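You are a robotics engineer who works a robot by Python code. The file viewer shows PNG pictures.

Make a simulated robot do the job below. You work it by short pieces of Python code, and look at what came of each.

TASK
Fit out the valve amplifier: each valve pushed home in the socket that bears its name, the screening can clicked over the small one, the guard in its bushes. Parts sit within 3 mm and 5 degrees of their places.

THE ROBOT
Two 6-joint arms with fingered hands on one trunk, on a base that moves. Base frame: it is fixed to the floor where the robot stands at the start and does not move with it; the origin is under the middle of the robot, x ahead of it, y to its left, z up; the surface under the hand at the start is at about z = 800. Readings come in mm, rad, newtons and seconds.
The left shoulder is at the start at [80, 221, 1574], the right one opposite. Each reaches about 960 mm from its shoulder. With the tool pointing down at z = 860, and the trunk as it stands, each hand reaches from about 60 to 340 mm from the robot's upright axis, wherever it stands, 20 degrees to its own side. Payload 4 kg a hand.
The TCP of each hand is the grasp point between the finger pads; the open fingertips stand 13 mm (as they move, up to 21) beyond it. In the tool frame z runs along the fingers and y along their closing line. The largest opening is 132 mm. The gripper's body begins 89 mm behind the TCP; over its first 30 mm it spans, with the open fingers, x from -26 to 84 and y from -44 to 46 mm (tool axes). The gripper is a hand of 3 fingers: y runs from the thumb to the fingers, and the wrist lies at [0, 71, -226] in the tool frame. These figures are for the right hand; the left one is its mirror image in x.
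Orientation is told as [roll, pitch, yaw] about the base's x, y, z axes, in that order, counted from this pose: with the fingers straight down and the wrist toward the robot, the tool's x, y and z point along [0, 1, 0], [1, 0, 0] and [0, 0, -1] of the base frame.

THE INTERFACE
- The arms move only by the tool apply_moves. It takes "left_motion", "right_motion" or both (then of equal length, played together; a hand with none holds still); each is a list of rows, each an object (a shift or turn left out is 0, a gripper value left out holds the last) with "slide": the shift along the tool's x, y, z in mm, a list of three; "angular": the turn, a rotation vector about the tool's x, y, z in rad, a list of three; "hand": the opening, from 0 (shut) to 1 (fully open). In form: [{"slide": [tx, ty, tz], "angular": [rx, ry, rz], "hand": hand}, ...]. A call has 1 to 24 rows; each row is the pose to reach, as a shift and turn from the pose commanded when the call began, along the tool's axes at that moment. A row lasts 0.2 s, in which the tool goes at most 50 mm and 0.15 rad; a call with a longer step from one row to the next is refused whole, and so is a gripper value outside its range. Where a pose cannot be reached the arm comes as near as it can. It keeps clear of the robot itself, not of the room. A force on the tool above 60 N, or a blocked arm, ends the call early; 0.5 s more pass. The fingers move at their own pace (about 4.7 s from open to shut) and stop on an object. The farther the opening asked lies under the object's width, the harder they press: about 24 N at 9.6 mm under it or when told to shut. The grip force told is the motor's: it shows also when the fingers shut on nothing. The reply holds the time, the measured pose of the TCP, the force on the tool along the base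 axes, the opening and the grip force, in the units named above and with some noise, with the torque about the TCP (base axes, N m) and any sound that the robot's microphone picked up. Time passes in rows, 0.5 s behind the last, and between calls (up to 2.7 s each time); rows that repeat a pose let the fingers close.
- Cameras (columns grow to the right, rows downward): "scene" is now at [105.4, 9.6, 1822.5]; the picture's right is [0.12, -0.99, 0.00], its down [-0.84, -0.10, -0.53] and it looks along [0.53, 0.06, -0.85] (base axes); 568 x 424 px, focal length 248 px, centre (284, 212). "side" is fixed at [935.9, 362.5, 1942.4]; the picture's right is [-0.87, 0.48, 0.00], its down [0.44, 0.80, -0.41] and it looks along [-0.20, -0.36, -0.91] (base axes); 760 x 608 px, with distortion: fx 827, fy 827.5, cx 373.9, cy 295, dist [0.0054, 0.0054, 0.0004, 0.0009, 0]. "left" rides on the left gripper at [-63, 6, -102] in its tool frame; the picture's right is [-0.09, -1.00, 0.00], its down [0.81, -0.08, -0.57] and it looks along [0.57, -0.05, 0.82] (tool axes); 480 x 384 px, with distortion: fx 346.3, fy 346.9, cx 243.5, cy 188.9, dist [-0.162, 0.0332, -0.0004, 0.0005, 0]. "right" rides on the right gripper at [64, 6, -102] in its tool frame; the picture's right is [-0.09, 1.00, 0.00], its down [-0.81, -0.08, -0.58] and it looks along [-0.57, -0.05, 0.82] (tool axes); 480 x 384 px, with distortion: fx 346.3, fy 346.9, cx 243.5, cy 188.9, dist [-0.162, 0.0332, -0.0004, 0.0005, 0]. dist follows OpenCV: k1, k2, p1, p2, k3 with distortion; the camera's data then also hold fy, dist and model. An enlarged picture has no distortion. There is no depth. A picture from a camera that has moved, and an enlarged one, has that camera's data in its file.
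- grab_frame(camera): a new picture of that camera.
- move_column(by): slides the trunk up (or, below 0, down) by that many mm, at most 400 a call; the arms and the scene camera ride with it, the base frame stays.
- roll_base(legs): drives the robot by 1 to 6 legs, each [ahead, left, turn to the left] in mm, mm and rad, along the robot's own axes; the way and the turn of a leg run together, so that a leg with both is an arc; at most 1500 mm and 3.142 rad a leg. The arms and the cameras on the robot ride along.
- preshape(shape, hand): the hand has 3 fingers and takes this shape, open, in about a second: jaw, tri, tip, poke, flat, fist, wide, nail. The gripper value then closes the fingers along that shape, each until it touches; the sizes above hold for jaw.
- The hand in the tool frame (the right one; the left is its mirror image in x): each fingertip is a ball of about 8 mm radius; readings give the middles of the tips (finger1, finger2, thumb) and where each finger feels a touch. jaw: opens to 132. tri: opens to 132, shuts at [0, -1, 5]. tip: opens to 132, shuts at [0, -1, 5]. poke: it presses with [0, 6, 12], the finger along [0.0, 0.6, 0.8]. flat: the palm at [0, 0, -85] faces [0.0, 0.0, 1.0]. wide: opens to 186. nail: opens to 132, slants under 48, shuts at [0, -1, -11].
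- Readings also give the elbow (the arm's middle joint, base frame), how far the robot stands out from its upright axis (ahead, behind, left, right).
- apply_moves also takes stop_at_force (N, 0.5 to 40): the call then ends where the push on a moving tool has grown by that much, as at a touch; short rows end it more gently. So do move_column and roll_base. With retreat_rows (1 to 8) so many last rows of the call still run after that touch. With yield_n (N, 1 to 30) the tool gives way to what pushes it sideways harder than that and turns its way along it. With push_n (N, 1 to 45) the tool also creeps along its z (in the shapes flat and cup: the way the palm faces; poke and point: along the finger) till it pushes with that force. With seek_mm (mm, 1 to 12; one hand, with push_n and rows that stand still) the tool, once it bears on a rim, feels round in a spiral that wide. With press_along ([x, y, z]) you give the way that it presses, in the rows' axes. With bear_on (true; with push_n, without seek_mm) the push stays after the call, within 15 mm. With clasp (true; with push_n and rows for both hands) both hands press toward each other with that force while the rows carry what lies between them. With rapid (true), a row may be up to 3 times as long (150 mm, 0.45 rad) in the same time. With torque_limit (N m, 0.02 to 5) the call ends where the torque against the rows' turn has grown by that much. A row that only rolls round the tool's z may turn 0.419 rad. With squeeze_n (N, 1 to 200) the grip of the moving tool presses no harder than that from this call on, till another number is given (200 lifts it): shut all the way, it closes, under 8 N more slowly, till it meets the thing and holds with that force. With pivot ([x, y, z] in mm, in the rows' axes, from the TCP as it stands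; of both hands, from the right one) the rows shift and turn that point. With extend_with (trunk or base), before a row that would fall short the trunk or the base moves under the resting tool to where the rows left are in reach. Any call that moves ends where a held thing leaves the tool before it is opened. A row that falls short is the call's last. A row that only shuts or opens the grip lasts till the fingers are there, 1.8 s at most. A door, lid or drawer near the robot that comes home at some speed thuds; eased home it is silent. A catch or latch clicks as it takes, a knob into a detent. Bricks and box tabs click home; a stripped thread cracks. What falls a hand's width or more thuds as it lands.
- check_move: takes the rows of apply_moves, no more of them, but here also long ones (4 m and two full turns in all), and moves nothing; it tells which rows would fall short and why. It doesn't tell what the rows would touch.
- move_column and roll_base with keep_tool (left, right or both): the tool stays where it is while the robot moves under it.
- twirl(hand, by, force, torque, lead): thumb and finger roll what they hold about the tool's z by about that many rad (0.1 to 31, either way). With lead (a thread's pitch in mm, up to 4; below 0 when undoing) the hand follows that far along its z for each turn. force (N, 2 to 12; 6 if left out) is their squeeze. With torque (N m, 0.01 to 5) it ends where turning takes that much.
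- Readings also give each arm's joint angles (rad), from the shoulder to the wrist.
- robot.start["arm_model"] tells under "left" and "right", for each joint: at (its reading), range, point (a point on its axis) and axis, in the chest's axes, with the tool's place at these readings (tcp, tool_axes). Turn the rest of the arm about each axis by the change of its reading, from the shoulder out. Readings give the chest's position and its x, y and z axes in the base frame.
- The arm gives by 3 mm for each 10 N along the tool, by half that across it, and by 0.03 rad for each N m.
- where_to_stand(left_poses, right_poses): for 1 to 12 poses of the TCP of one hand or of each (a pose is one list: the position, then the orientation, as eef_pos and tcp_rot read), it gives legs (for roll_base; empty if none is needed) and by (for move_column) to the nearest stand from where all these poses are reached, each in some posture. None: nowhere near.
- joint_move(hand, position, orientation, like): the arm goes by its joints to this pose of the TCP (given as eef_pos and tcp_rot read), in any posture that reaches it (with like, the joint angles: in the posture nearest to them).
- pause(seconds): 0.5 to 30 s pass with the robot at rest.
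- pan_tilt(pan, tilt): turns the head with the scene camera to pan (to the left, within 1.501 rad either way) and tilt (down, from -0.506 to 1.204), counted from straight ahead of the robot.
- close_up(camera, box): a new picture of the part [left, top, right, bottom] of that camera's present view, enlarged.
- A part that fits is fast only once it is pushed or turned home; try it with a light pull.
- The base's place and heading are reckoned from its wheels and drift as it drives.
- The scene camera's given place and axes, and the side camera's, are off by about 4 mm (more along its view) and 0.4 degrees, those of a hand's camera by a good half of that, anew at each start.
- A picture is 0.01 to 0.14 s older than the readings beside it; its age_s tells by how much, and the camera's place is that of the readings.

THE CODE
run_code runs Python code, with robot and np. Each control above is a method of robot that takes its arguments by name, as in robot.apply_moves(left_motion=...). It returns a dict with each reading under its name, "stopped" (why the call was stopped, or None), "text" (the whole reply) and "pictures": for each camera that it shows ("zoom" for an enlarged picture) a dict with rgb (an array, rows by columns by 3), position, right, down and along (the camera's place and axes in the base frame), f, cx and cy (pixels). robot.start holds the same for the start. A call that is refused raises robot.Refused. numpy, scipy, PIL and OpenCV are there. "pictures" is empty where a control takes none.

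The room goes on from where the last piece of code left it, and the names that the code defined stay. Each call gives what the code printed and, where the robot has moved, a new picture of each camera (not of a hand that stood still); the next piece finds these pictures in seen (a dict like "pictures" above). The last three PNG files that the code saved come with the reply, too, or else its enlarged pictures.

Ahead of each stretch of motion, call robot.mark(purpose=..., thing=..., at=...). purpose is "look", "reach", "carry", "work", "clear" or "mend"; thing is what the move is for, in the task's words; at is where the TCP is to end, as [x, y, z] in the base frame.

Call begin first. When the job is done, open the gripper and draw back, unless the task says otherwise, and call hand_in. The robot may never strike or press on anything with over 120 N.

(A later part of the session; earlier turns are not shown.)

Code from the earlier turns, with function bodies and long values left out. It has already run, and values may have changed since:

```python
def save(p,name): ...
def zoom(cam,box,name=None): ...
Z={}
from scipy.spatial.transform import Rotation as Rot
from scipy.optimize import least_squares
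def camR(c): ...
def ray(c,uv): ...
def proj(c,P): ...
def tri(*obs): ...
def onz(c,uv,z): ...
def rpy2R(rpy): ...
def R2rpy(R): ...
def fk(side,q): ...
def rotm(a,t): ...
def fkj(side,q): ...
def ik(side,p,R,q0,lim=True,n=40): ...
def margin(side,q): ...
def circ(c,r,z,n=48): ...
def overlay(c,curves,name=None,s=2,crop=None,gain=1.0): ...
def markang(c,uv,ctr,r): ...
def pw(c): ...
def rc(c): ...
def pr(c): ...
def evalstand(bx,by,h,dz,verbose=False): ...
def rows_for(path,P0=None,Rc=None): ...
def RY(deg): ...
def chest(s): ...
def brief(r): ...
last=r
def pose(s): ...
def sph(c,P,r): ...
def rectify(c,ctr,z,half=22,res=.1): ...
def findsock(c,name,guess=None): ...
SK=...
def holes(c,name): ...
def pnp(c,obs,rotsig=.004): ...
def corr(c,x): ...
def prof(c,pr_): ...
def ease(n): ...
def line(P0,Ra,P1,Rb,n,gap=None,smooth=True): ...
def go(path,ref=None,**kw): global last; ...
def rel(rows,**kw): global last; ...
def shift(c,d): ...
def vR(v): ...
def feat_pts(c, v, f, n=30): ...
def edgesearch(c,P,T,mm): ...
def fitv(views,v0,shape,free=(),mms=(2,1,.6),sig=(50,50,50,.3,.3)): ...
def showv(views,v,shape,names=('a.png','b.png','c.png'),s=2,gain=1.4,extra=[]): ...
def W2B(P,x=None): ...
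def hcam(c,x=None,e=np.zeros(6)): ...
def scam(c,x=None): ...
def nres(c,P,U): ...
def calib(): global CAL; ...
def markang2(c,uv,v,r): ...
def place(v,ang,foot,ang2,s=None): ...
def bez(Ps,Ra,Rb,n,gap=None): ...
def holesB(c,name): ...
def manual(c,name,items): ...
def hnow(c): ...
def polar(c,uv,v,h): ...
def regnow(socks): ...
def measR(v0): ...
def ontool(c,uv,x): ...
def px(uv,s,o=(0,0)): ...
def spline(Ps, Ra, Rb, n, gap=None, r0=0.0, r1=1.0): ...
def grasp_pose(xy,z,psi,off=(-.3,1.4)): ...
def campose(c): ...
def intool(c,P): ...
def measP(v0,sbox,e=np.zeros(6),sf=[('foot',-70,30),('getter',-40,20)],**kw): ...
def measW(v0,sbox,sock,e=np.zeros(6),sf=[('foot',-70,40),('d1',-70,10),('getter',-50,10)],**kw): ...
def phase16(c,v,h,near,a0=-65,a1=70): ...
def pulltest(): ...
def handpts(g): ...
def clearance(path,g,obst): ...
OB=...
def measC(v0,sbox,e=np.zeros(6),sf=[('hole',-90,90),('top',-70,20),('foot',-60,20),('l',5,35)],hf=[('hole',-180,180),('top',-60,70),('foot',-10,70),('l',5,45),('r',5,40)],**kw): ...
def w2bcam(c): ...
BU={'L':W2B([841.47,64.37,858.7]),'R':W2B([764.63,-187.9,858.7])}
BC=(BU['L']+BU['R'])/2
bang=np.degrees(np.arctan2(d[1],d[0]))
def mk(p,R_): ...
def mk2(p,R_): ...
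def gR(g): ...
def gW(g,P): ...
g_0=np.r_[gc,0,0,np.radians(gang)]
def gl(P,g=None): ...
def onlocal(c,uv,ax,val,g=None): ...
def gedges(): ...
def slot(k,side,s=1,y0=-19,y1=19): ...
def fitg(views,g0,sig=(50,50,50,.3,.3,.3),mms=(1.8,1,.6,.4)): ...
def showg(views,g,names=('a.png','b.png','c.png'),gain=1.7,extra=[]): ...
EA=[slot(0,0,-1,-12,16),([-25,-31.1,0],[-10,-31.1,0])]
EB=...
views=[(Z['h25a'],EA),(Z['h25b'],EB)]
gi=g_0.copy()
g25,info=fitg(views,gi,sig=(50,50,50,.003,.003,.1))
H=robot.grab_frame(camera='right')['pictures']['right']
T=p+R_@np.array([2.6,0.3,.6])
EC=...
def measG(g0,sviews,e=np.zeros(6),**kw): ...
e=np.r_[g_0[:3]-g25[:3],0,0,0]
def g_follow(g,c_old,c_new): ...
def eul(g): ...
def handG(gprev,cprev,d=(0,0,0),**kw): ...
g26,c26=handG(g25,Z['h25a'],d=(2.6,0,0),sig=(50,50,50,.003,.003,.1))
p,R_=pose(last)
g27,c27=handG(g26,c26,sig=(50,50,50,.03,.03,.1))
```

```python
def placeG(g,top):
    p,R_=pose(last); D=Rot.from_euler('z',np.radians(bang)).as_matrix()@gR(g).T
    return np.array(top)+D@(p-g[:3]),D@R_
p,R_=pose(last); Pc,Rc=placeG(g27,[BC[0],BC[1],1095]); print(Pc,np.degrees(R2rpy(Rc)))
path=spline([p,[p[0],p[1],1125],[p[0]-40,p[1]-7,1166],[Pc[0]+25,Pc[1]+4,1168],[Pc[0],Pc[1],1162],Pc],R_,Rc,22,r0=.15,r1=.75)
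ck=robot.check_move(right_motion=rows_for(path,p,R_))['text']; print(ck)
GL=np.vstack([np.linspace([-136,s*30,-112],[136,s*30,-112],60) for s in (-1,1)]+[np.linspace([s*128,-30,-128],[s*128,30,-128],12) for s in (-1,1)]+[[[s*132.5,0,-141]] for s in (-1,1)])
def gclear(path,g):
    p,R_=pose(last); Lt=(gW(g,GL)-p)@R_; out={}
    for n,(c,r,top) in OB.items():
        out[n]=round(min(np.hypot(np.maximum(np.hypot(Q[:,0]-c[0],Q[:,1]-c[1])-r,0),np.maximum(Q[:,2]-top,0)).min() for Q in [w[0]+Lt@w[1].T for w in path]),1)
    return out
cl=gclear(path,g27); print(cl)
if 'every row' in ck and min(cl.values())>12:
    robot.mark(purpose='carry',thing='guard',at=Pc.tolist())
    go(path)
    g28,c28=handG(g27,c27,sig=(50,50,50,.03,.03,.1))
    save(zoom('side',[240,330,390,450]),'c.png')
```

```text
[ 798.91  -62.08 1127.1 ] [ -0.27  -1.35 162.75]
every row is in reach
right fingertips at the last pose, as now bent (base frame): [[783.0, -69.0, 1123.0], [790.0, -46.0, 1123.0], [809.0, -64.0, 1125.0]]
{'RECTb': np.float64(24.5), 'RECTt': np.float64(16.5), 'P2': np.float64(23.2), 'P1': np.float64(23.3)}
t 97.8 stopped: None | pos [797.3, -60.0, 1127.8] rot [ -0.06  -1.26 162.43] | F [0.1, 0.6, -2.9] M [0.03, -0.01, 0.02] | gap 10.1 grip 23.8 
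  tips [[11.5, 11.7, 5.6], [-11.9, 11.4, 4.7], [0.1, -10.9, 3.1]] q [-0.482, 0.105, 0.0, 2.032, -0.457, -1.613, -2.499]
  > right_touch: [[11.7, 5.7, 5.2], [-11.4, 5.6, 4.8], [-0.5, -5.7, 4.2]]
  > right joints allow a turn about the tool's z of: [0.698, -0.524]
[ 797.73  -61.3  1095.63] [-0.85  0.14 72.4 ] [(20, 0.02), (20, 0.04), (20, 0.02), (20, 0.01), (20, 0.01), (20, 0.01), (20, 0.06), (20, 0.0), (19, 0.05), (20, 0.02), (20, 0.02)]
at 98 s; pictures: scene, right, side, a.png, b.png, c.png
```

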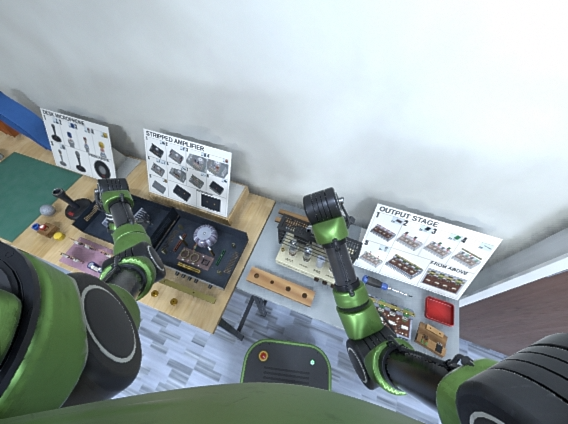

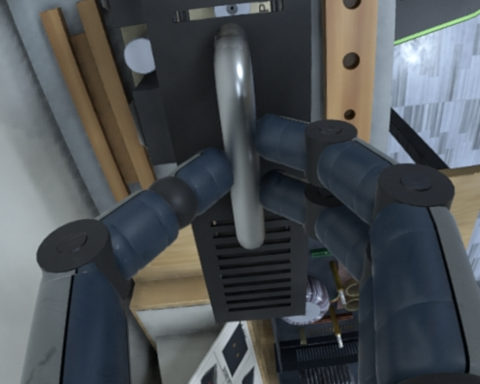

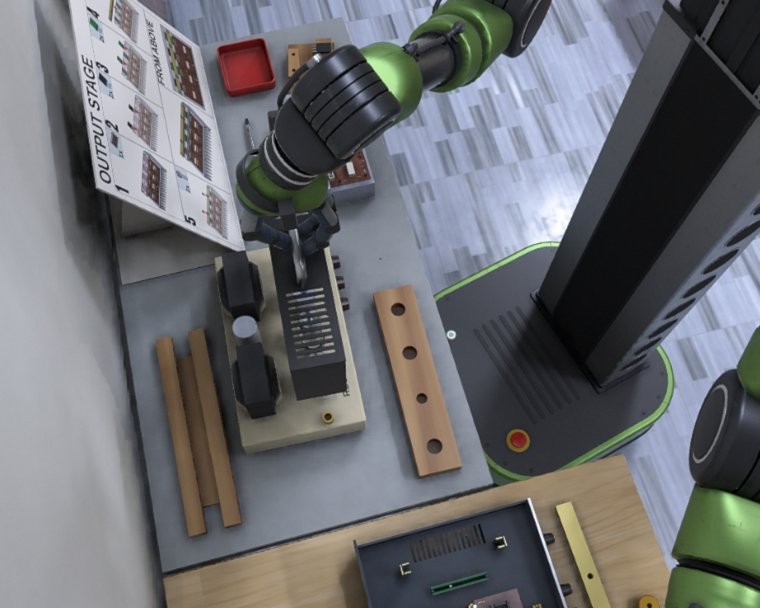

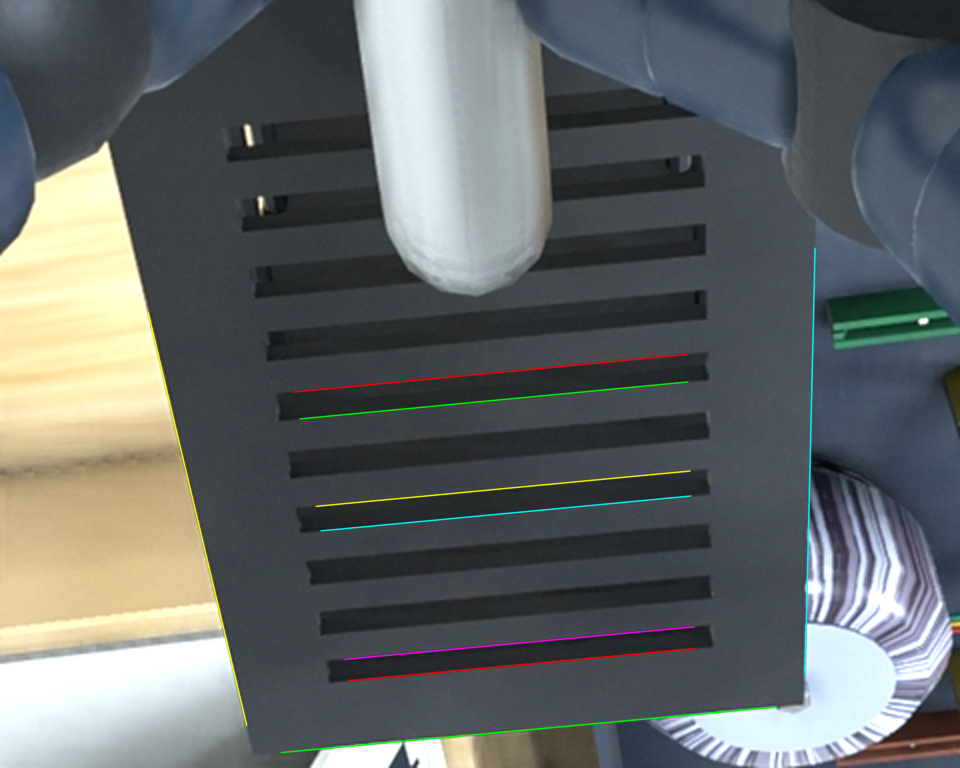

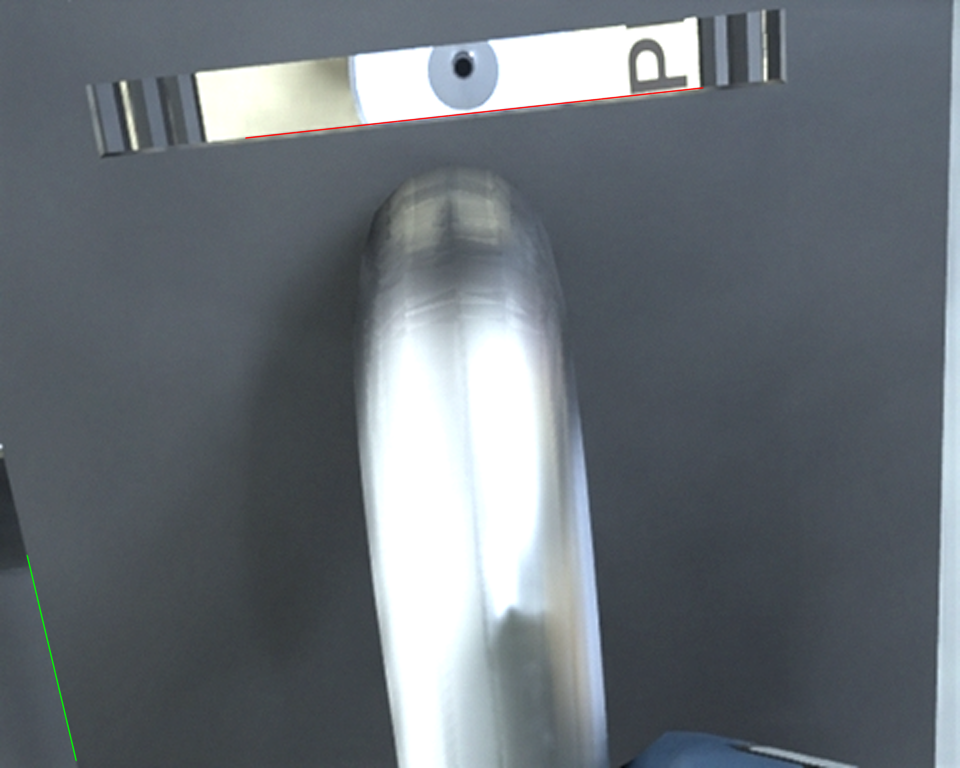

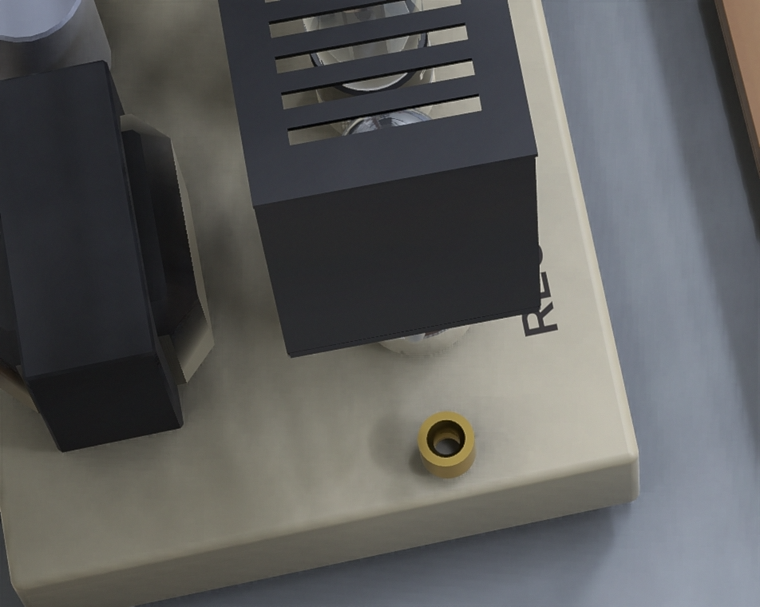

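```python
def fitg2(views,g0,mms=(2,1.2,.7,.4),hand=()):
    # as fitg, but the hand camera's place may give a little
    Rg0=gR(g0)
    def mkg(x): return np.r_[g0[:3]+x[:3],Rot.from_matrix(Rot.from_rotvec(x[3:6]).as_matrix()@Rg0).as_rotvec()]
    x=np.zeros(12); g=np.array(g0,float); DH=[]
    for c,es,gh in hand:
        for a,b in es:
            L=np.linspace(a,b,20); P=gW(gh,L); t=P[-1]-P[0]; DH.append((c,L)+edgesearch(c,P,np.tile(t/np.linalg.norm(t),(20,1)),.4))
    for mm in mms:
        D=[]
        for c,es in views:
            for a,b in es:
                L=np.linspace(a,b,20); P=gW(g,L); t=P[-1]-P[0]; D.append((c,L)+edgesearch(c,P,np.tile(t/np.linalg.norm(t),(20,1)),mm))
        def f(x,parts=False):
            gg=mkg(x); o=[(((proj(c,gW(gg,L))-E)*nn).sum(1)/s_)[ok] for c,L,E,nn,ok,s_ in D]
            o+=[(((proj(corr(c,x[6:]),gW(gg,L))-E)*nn).sum(1)/s_)[ok] for c,L,E,nn,ok,s_ in DH]
            if parts: return [round(float(np.median(np.abs(a))),2) if len(a) else None for a in o]
            return np.r_[np.concatenate(o),np.repeat(x/np.array([50,50,50,.3,.3,.3,1,1,1,.003,.003,.003])*.05,25)]
        x=least_squares(f,x,loss='soft_l1',f_scale=mm/4,x_scale=[1,1,1,.01,.01,.01]*2).x; g=mkg(x)
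    print('handcam',x[6:9],np.degrees(x[9:])); return g,f(x,True)
ES=[([100,-31.1,0],[138,-31.1,0]),([100,31.1,0],[138,31.1,0]),slot(9,1),slot(7,1),([136,-28,-127.5],[136,28,-127.5]),([136,-30.55,-40],[136,-30.55,-120]),([136,30.55,-60],[136,30.55,-120])]
ES2=[([5,-31.1,0],[40,-31.1,0]),([50,-31.1,0],[95,-31.1,0]),slot(1,1),slot(3,1)]
def report(g):
    Rb=Rot.from_euler('z',np.radians(bang)).as_matrix()
    print('top',g[:3],'rpy',eul(g)-[0,0,bang])
    for k,s in (('L',1),('R',-1)): print(k,'pin tip - bush (along, front, up):',Rb.T@(gW(g,[s*132.6,0,-138])-BU[k]))
def measG2(gh,b1,b2):
    a=hcam(zoom('right',[160,0,310,120])); b=hcam(zoom('right',[175,200,330,324]))
    views=[(scam(zoom('side',b1)),ES),(scam(zoom('side',b2)),ES2)]
    g,info=fitg2(views,gh,hand=[(b,EB,gh),(a,EA,gh)]); print(info); report(g); showg(views,g,gain=1.3); return g
g29=measG2(g28,[255,320,381,421],[245,240,371,341])
Z['sc29']=zoom('scene',[268,205,372,295],'c.png')
```

```text
handcam [ 1.72 -0.04 -0.31] [-0.06  0.2   0.02]
[0.05, 0.05, 0.05, 0.03, 0.07, 0.82, 0.12, 0.02, 0.03, 0.09, 0.05, 0.02, 0.04, 0.03, 0.02, 0.02, 0.02, 0.05, 0.03, 0.08, 0.02, 0.01]
top [ 798.99  -61.48 1095.17] rpy [-0.54  0.25 -0.73]
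L pin tip - bush (along, front, up): [-0.72 -2.37 93.01]
R pin tip - bush (along, front, up): [-0.55  1.   94.18]
at 98 s; pictures: a.png, b.png, c.png
```

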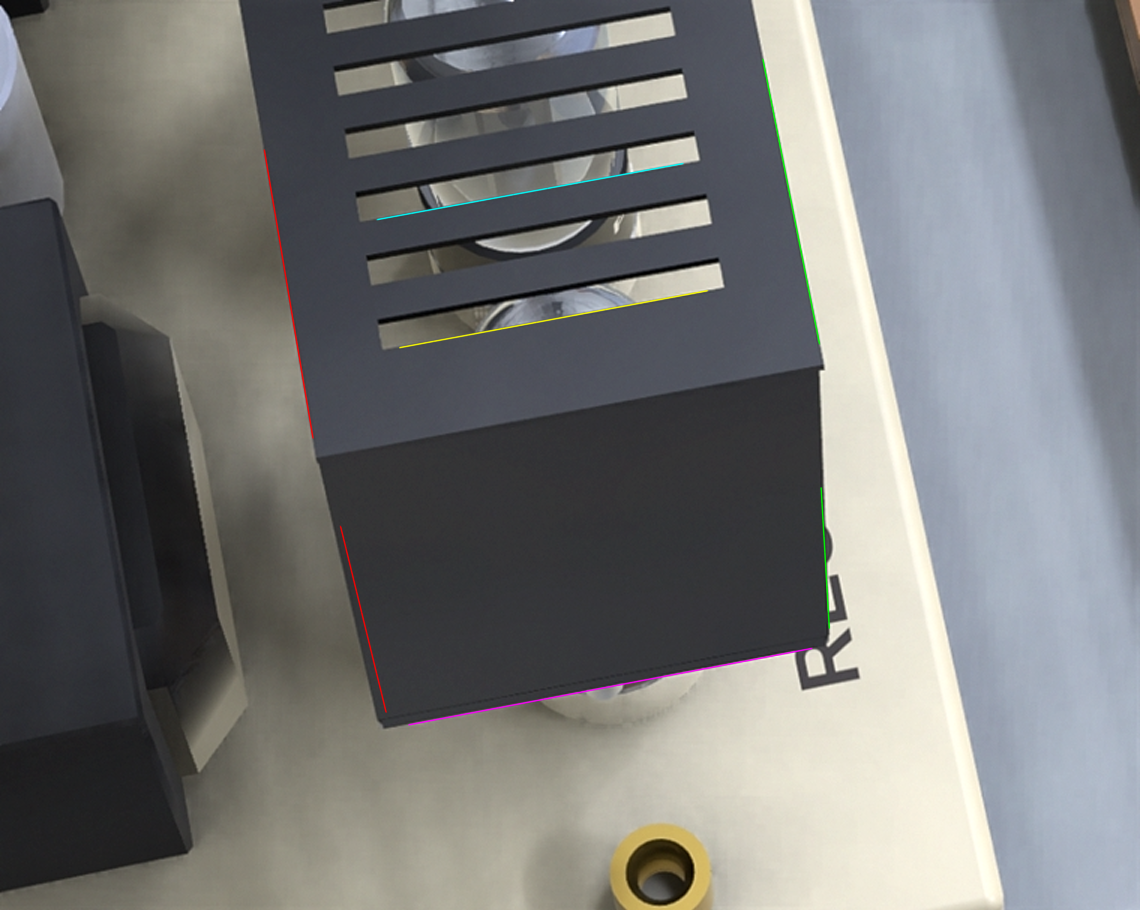

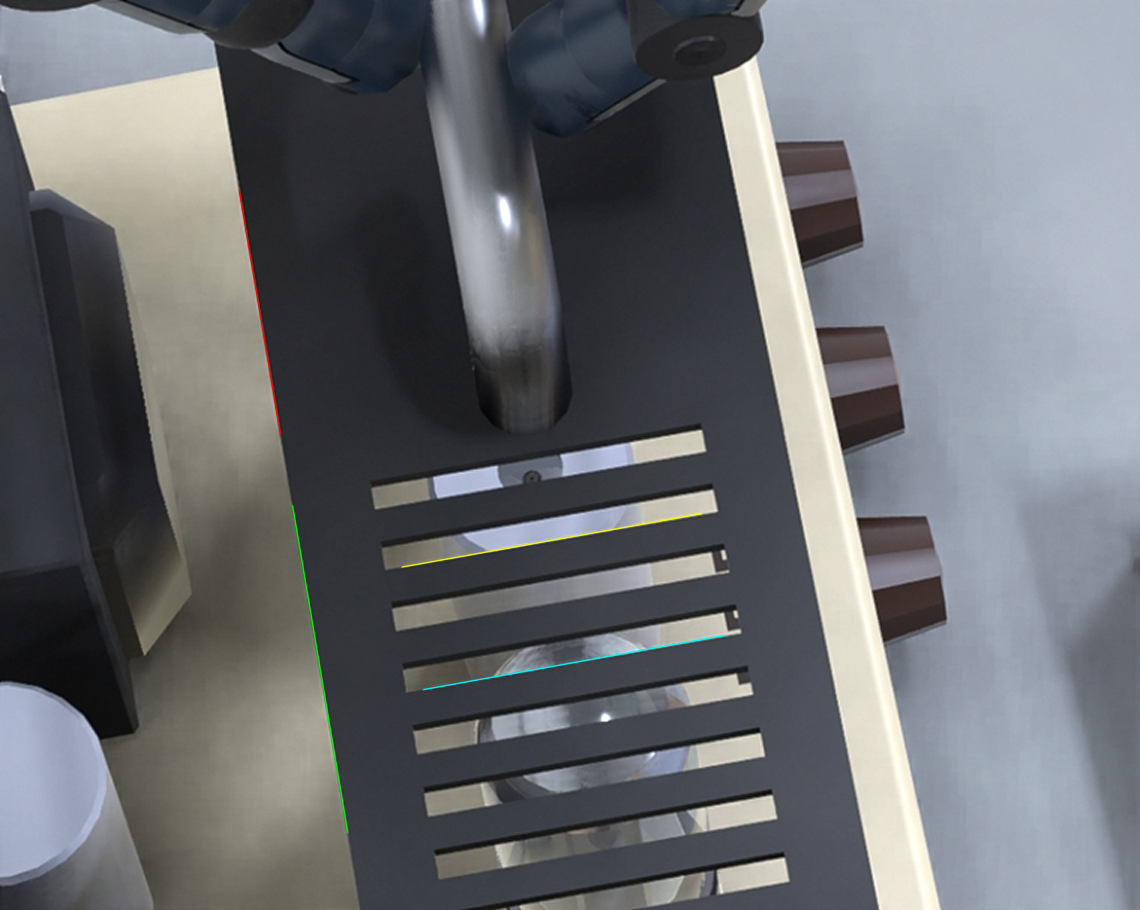

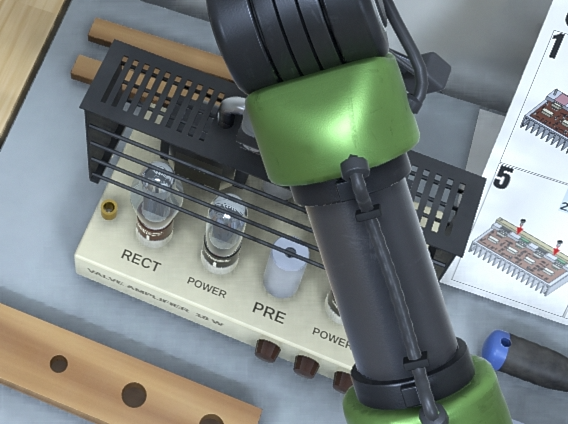

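```python
ES[-2:]=[([136,-31.1,-40],[136,-31.1,-120]),([136,31.1,-60],[136,31.1,-120])]
g29=measG2(g28,[255,320,381,421],[245,240,371,341])
p,R_=pose(last); Pa,Ra=placeG(g29,[BC[0],BC[1],1075]); Pc,Rc=placeG(g29,[BC[0],BC[1],1011])
robot.mark(purpose='carry',thing='guard',at=Pc.tolist())
go(line(p,R_,Pa,Ra,4,smooth=False)+line(Pa,Ra,Pc,Rc,13,smooth=False),stop_at_force=3)
g30,c30=handG(g28,c28,sig=(50,50,50,.03,.03,.1))
g31=measG2(g30,[260,335,386,436],[250,255,376,356])
Z['sc31']=zoom('scene',[268,215,372,295],'c.png')
```

```text
handcam [ 1.28  0.17 -0.13] [-0.12  0.    0.02]
[0.03, 0.08, 0.08, 0.04, 0.09, 0.13, 0.12, 0.02, 0.02, 0.11, 0.06, 0.01, 0.04, 0.04, 0.01, 0.02, 0.02, 0.05, 0.01, 0.06, 0.02, 0.02]
top [ 799.    -61.4  1095.36] rpy [-0.86  0.25 -0.74]
L pin tip - bush (along, front, up): [-0.65 -3.16 93.21]
R pin tip - bush (along, front, up): [-0.47  0.25 94.37]
t 101.8 stopped: None | pos [798.2, -61.3, 1042.0] rot [ -0.23  -2.06 162.89] | F [-0.4, -0.2, -2.9] M [-0.02, -0.01, -0.01] | gap 10.0 grip 23.8 
  tips [[11.7, 11.3, 3.7], [-12.3, 11.0, 3.9], [-0.2, -12.3, 3.5]] q [-0.473, 0.035, 0.0, 1.857, -0.447, -1.395, -2.407]
  > right_touch: [[11.8, 6.1, 5.0], [-10.3, 5.4, 3.9], [-0.4, -6.0, 4.1]]
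  > right joints allow a turn about the tool's z of: [1.047, -0.524]
[ 799.    -61.42 1009.99] [ 0.59  0.03 72.82] [(20, 0.02), (20, 0.03), (20, 0.0), (20, 0.01), (20, 0.02), (20, 0.02), (20, 0.05), (20, 0.01), (19, 0.01), (20, 0.03), (20, 0.04)]
handcam [ 0.49 -0.31  0.59] [-0.05  0.12  0.06]
[0.05, 0.05, 0.06, 0.01, 0.06, 0.12, 0.14, 0.01, 0.0, 0.1, 0.05, 0.01, 0.03, 0.02, 0.02, 0.03, 0.04, 0.08, 0.03, 0.02, 0.02, 0.03]
top [ 799.18  -61.82 1010.43] rpy [ 0.79  0.1  -0.27]
L pin tip - bush (along, front, up): [-0.59  1.61  8.63]
R pin tip - bush (along, front, up): [-0.44  2.87  9.1 ]
at 102 s; pictures: scene, right, side, a.png, b.png, c.png
```

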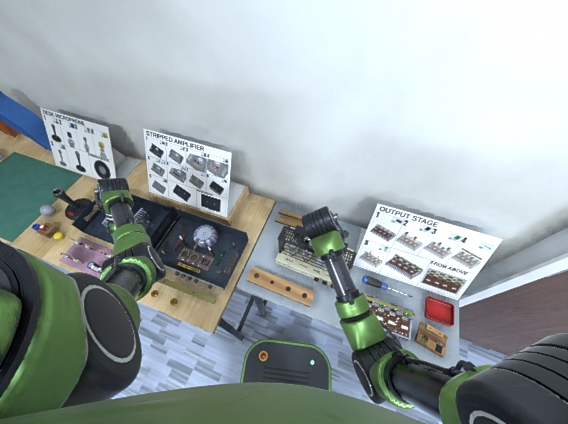

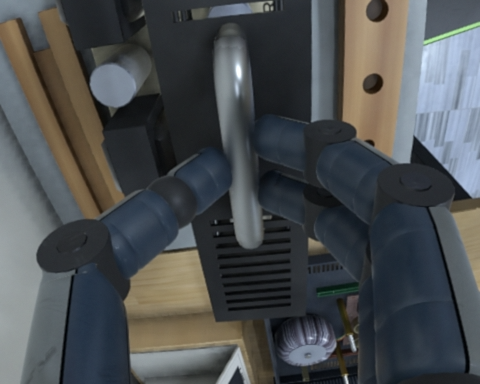

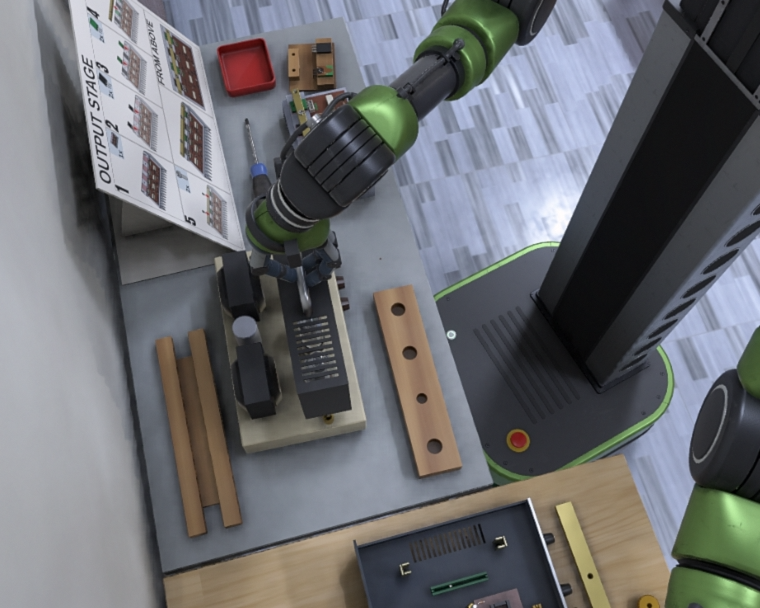

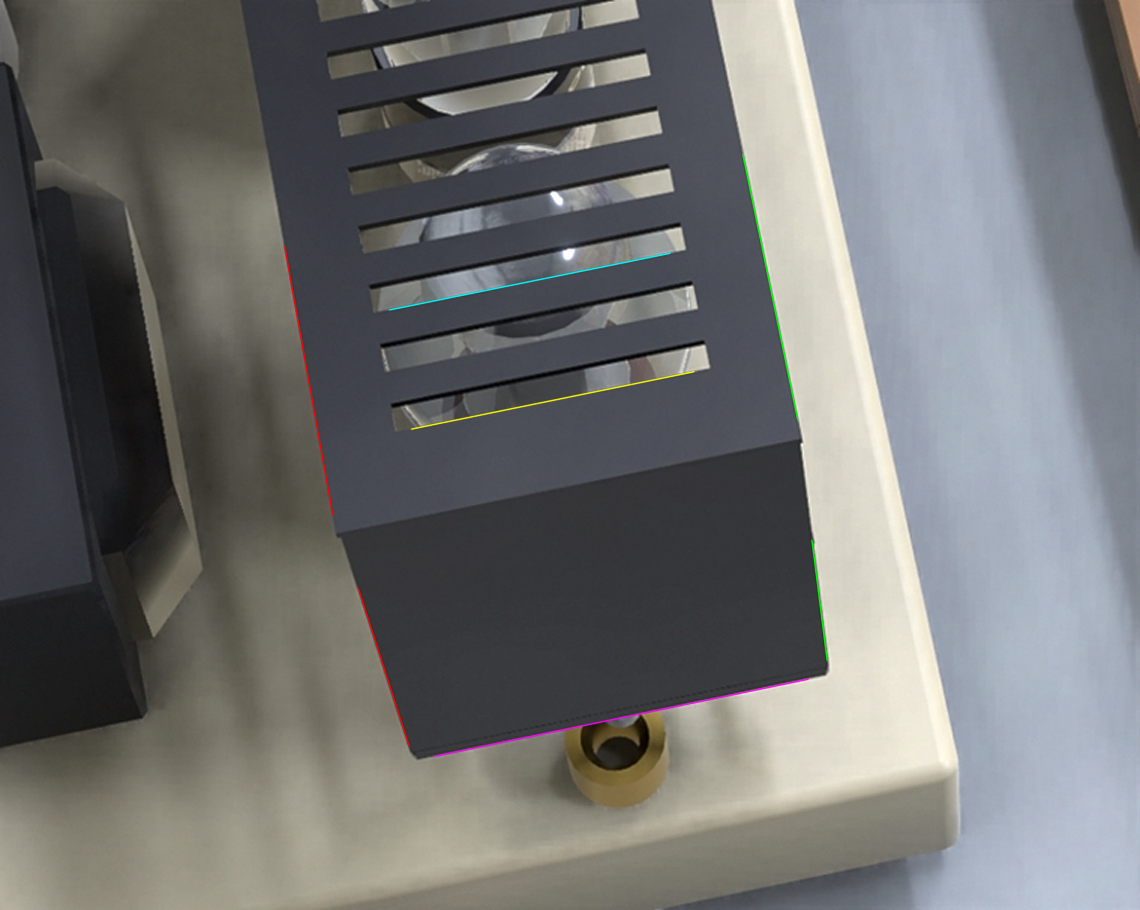

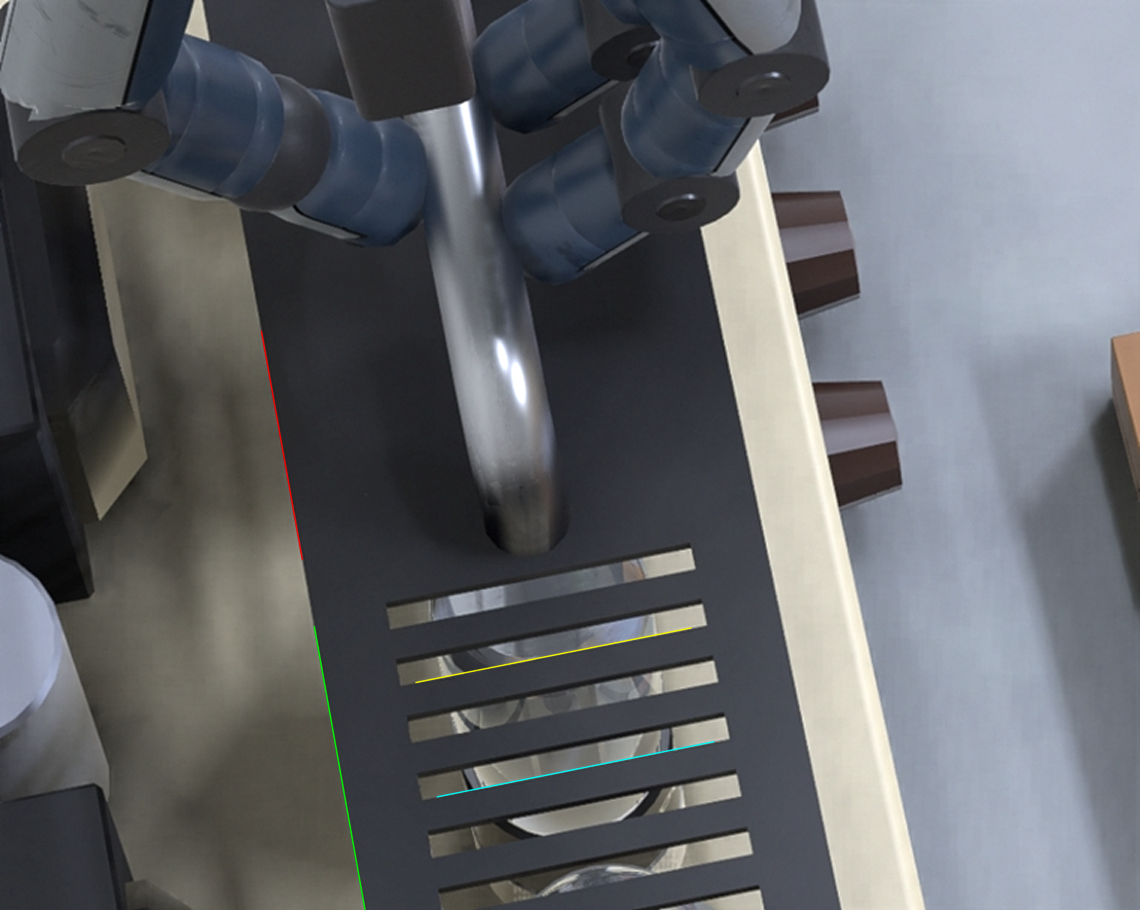

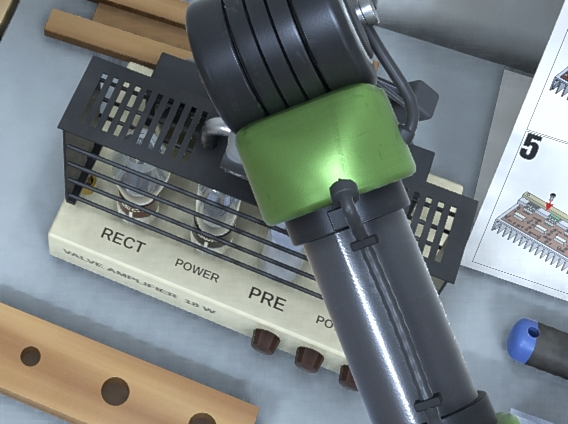

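```python
g30,c30=handG(g30,c30,sig=(50,50,50,.03,.03,.1))
g31=measG2(g30,[260,335,386,436],[250,255,376,356])
zs=zoom('scene',[270,222,322,270])
# register the head camera on the chassis' near left corner region via the rack holes and bush
r0=scam(zoom('side',[360,290,480,470]))
Rb=Rot.from_euler('z',np.radians(bang)).as_matrix()
cv=[gW(g31,[[140.6,-31.1,0],[140.6,31.1,0],[60,31.1,0]]),gW(g31,[[136,31.1,-2],[136,31.1,-127.5],[128,31.1,-127.5]]),circ(BU['L'],7.5,BU['L'][2]),circ(W2B(SK['RECT']),16.5,866.6)]
overlay(zs,cv,'a.png',gain=1.3)
save(zoom('side',[300,395,356,440]),'b.png'); save(r0,'c.png')
```

```text
[ 799.    -61.42 1009.97] [ 0.58  0.03 72.82] [(20, 0.01), (20, 0.01), (20, 0.01), (20, 0.01), (20, 0.02), (20, 0.01), (20, 0.06), (20, 0.01), (19, 0.05), (20, 0.01), (20, 0.03)]
handcam [ 0.52 -0.32  0.57] [-0.04  0.13  0.06]
[0.05, 0.05, 0.06, 0.01, 0.06, 0.13, 0.13, 0.01, 0.0, 0.08, 0.05, 0.02, 0.04, 0.01, 0.02, 0.03, 0.03, 0.07, 0.02, 0.02, 0.02, 0.03]
top [ 799.18  -61.82 1010.44] rpy [ 0.8   0.1  -0.27]
L pin tip - bush (along, front, up): [-0.59  1.62  8.63]
R pin tip - bush (along, front, up): [-0.44  2.88  9.11]
at 102 s; pictures: a.png, b.png, c.png
```

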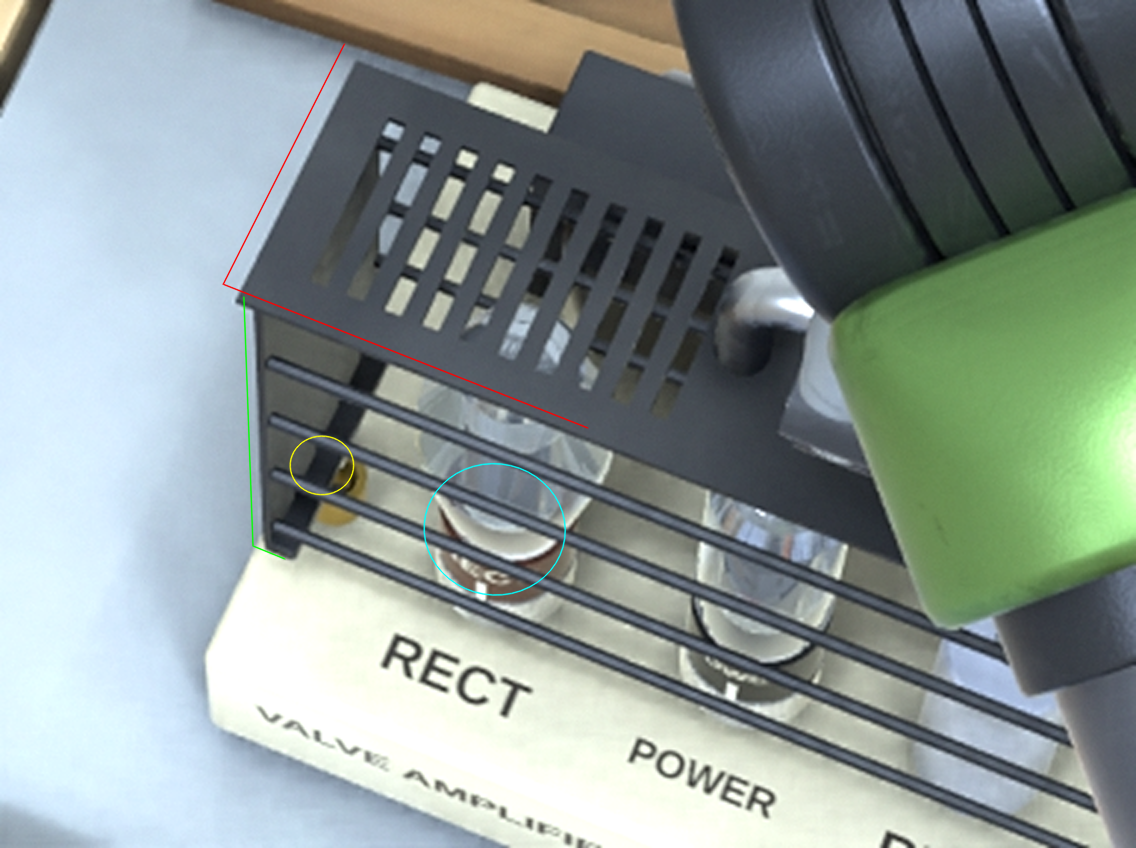

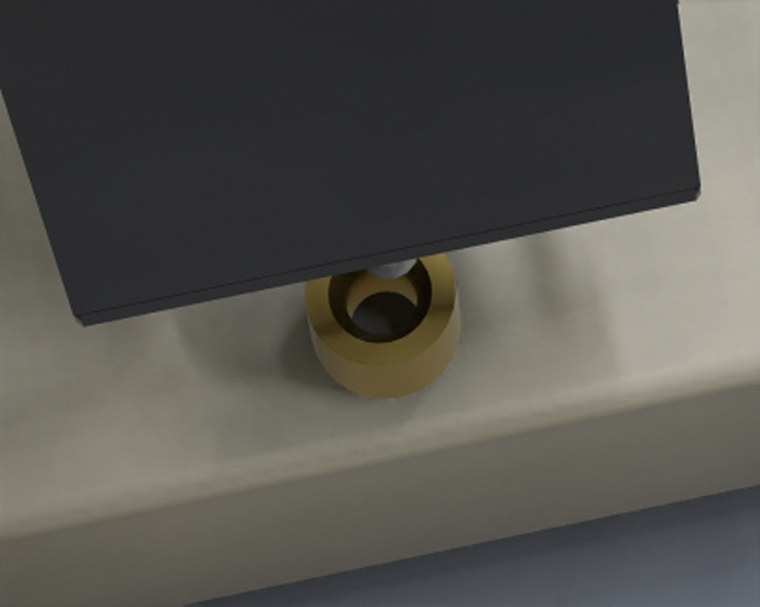

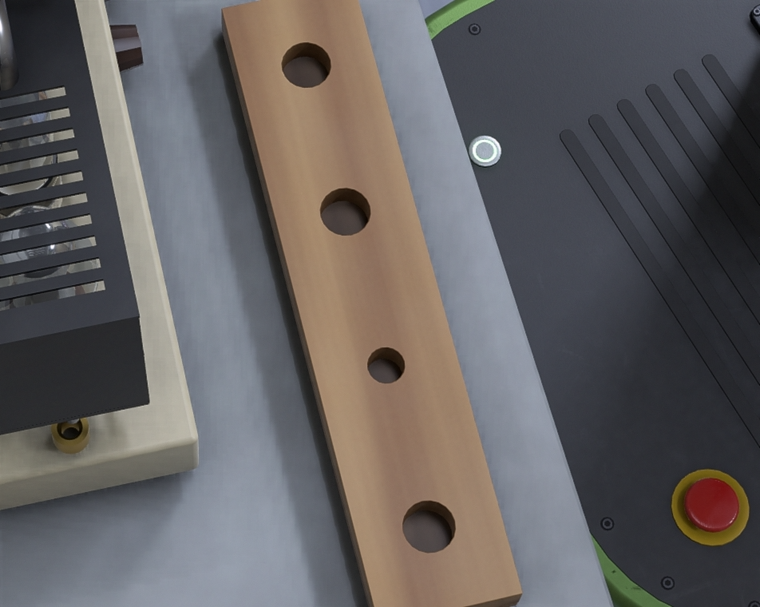

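```python
p,R_=pose(last); Pa,Ra=placeG(g31,[BC[0],BC[1],1007])
robot.mark(purpose='work',thing='guard',at=(Pa-[0,0,16]).tolist())
r=go(line(p,R_,Pa,Ra,3,smooth=False)+[(Pa-[0,0,z],Ra) for z in np.arange(1.5,21.1,1.5)],stop_at_force=8)
g32,c32=handG(g30,c30,sig=(50,50,50,.03,.03,.1))
g33=measG2(g32,[260,335,386,436],[250,255,376,356])
Z['sc33']=zoom('scene',[268,215,372,295],'c.png')
```

```text
t 105.5 stopped: None | pos [798.9, -61.1, 1021.5] rot [ -0.4   -1.26 163.29] | F [0.6, 0.2, 2.5] M [0.0, 0.0, -0.01] | gap 10.1 grip 23.4 
  tips [[11.7, 11.3, 3.7], [-12.3, 11.0, 3.9], [-0.2, -12.3, 3.5]] q [-0.476, 0.019, 0.0, 1.806, -0.457, -1.321, -2.377]
  > right_touch: [[11.7, 5.8, 3.9], [-10.9, 6.5, 3.5], [-0.9, -5.9, 4.8]]
  > right joints allow a turn about the tool's z of: [1.222, -0.524]
[799.73 -60.82 988.91] [-0.06  0.02 73.37] [(20, 0.01), (20, 0.04), (20, 0.01), (20, 0.01), (20, 0.02), (20, 0.02), (20, 0.05), (20, 0.0), (20, 0.03), (20, 0.17), (20, 0.02)]
handcam [ 0.33 -0.45  0.01] [-0.05  0.11 -0.1 ]
[0.05, 0.04, 0.05, 0.02, 0.04, 0.08, 0.13, 0.01, 0.01, 0.11, 0.1, 0.02, 0.03, 0.02, 0.01, 0.02, 0.02, 0.08, 0.01, 0.03, 0.12, 0.02]
top [799.92 -61.39 988.81] rpy [0.11 0.1  0.1 ]
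L pin tip - bush (along, front, up): [  0.02   0.24 -13.01]
R pin tip - bush (along, front, up): [  0.17  -0.24 -12.54]
at 106 s; pictures: scene, right, side, a.png, b.png, c.png
```

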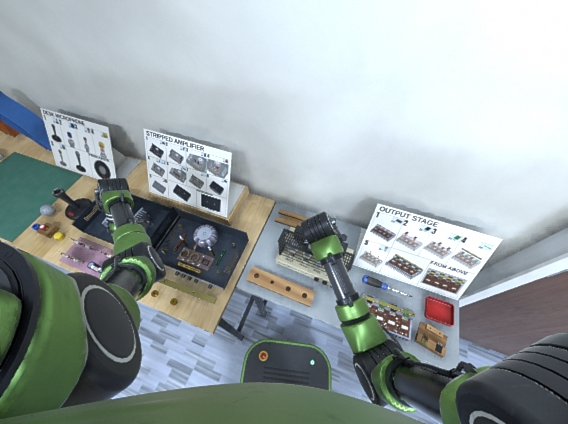

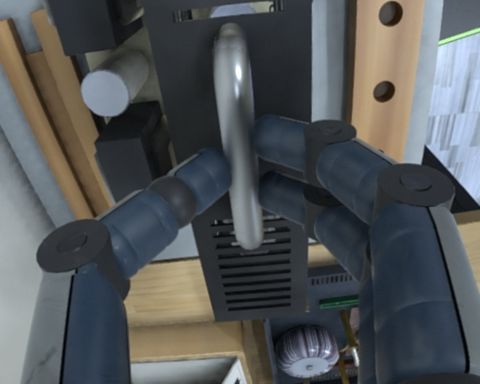

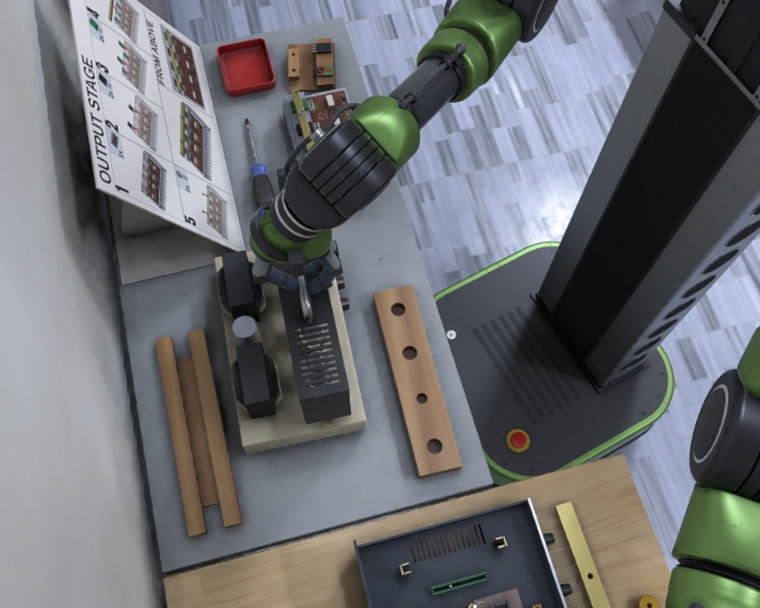

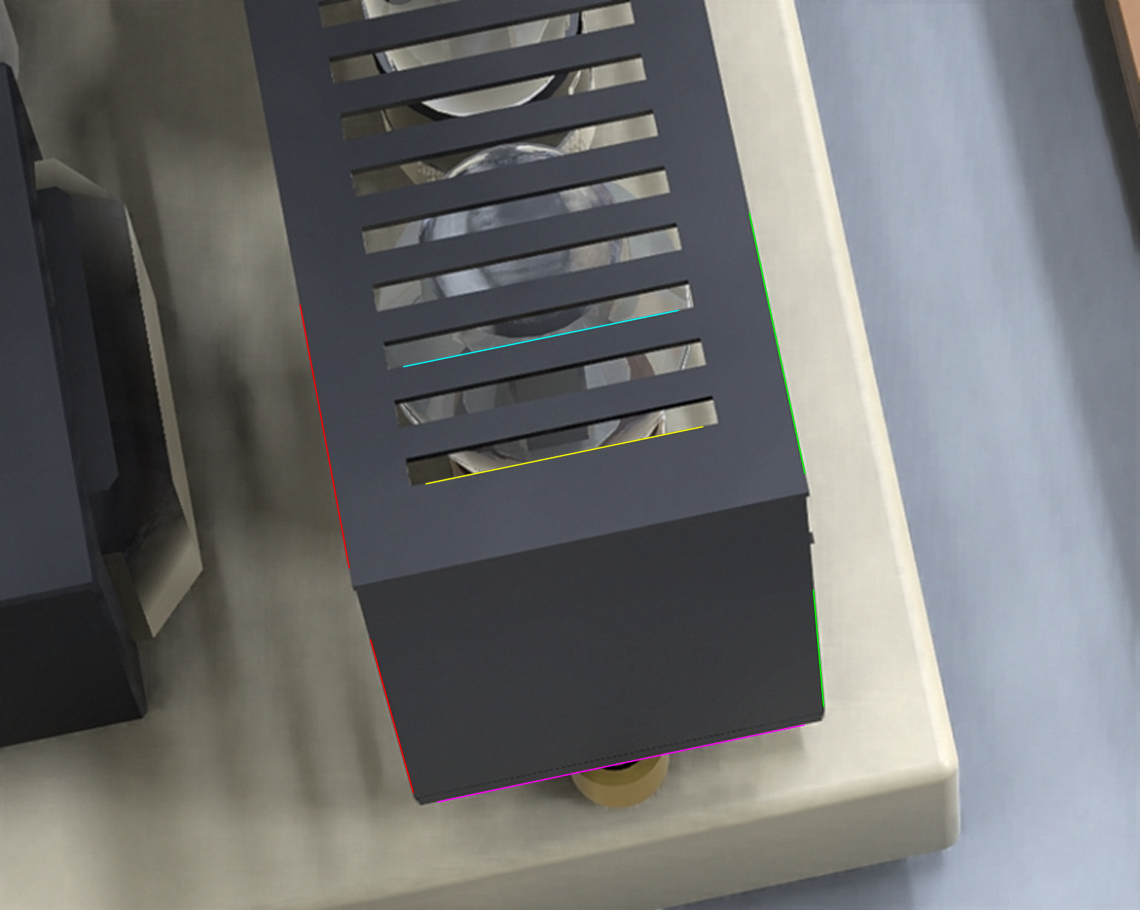

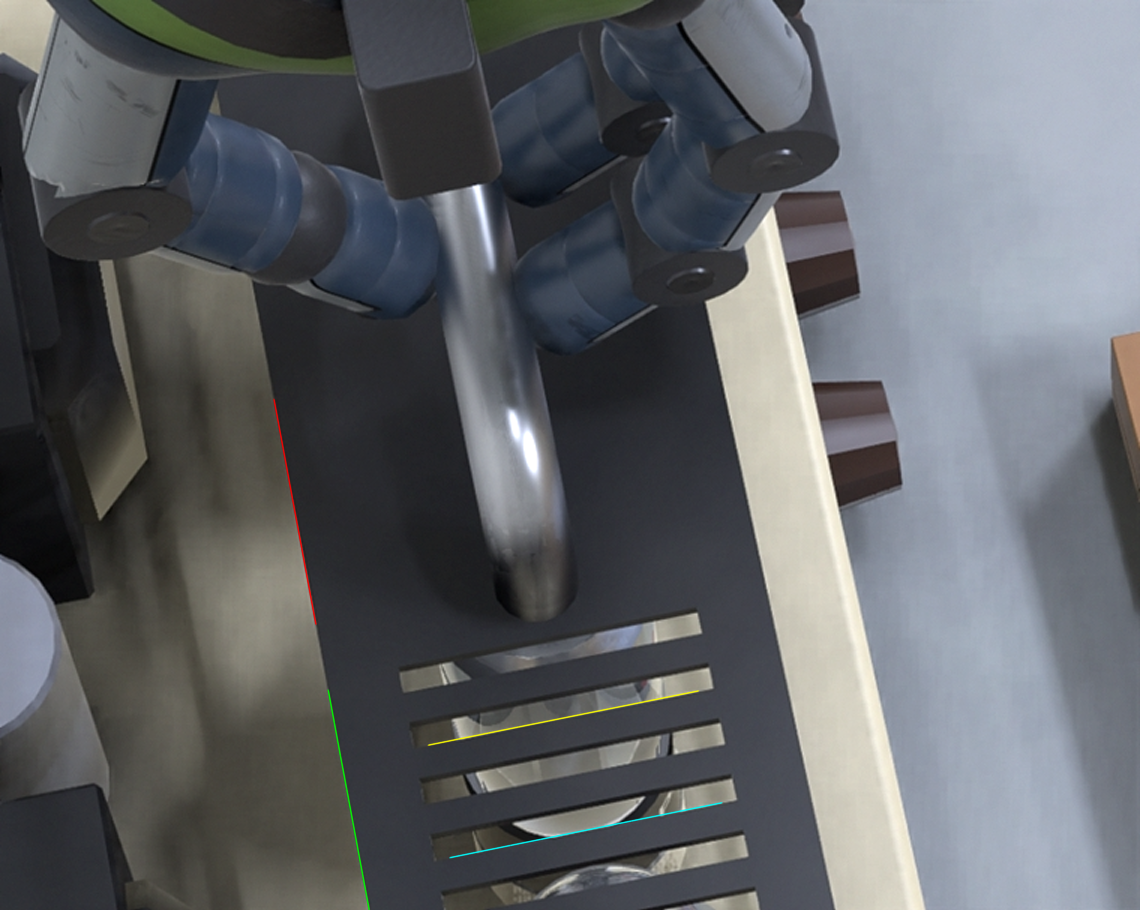

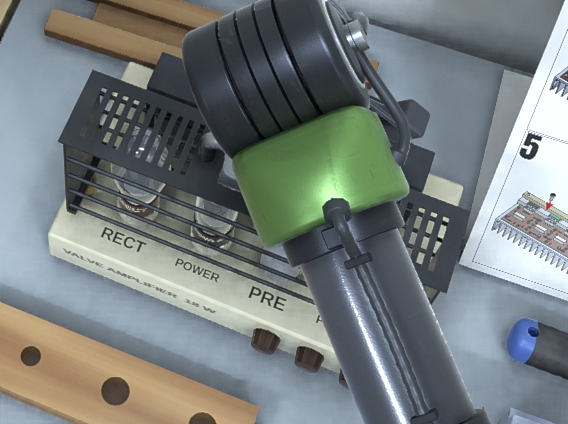

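```python
p,R_=pose(last)
robot.mark(purpose='work',thing='guard',at=(p-[0,0,1]).tolist())
r=go([(p-[0,0,z],R_) for z in (1,2,3,4,5)],stop_at_force=9)
g34,c34=handG(g32,c32,sig=(50,50,50,.03,.03,.1))
g35=measG2(g34,[260,335,386,436],[250,255,376,356])
```

```text
t 107.3 stopped: stopped in row 5 (right hand): the force on the tool changed by as much as was asked; the commanded pose now lies on the row's line, as far along as the tool got | pos [799.9, -61.0, 1021.3] rot [ -0.29  -1.38 163.35] | F [-0.8, -0.8, 1.0] M [0.02, -0.01, 0.0] | gap 10.1 grip 24.2 
  tips [[11.7, 11.3, 3.7], [-12.3, 11.0, 3.9], [-0.2, -12.3, 3.5]] q [-0.473, 0.023, 0.0, 1.803, -0.457, -1.323, -2.379]
  > right_touch: [[12.9, 6.6, 4.1], [-11.7, 5.4, 4.1], [-0.5, -5.9, 3.5]]
  > right joints allow a turn about the tool's z of: [1.222, -0.524]
  > stopped in row 5 (right hand): the force on the tool changed by as much as was asked; the commanded pose now lies on the row's line, as far along as the tool got
[799.   -61.6  987.87] [ 0.63 -0.03 73.37] [(20, 0.01), (20, 0.04), (20, 0.01), (20, 0.01), (20, 0.02), (20, 0.02), (20, 0.05), (20, 0.0), (20, 0.02), (20, 0.05), (20, 0.01)]
handcam [ 1.89 -0.09  0.55] [-0.09 -0.01 -0.09]
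[0.05, 0.06, 0.03, 0.02, 0.07, 0.14, 0.12, 0.03, 0.01, 0.1, 0.09, 0.02, 0.02, 0.01, 0.01, 0.02, 0.02, 0.08, 0.02, 0.01, 0.08, 0.03]
top [801.04 -61.92 988.33] rpy [0.65 0.08 0.12]
L pin tip - bush (along, front, up): [ -0.11   0.34 -13.42]
R pin tip - bush (along, front, up): [  0.04  -0.19 -13.06]
at 107 s; pictures: scene, side, a.png, b.png
```

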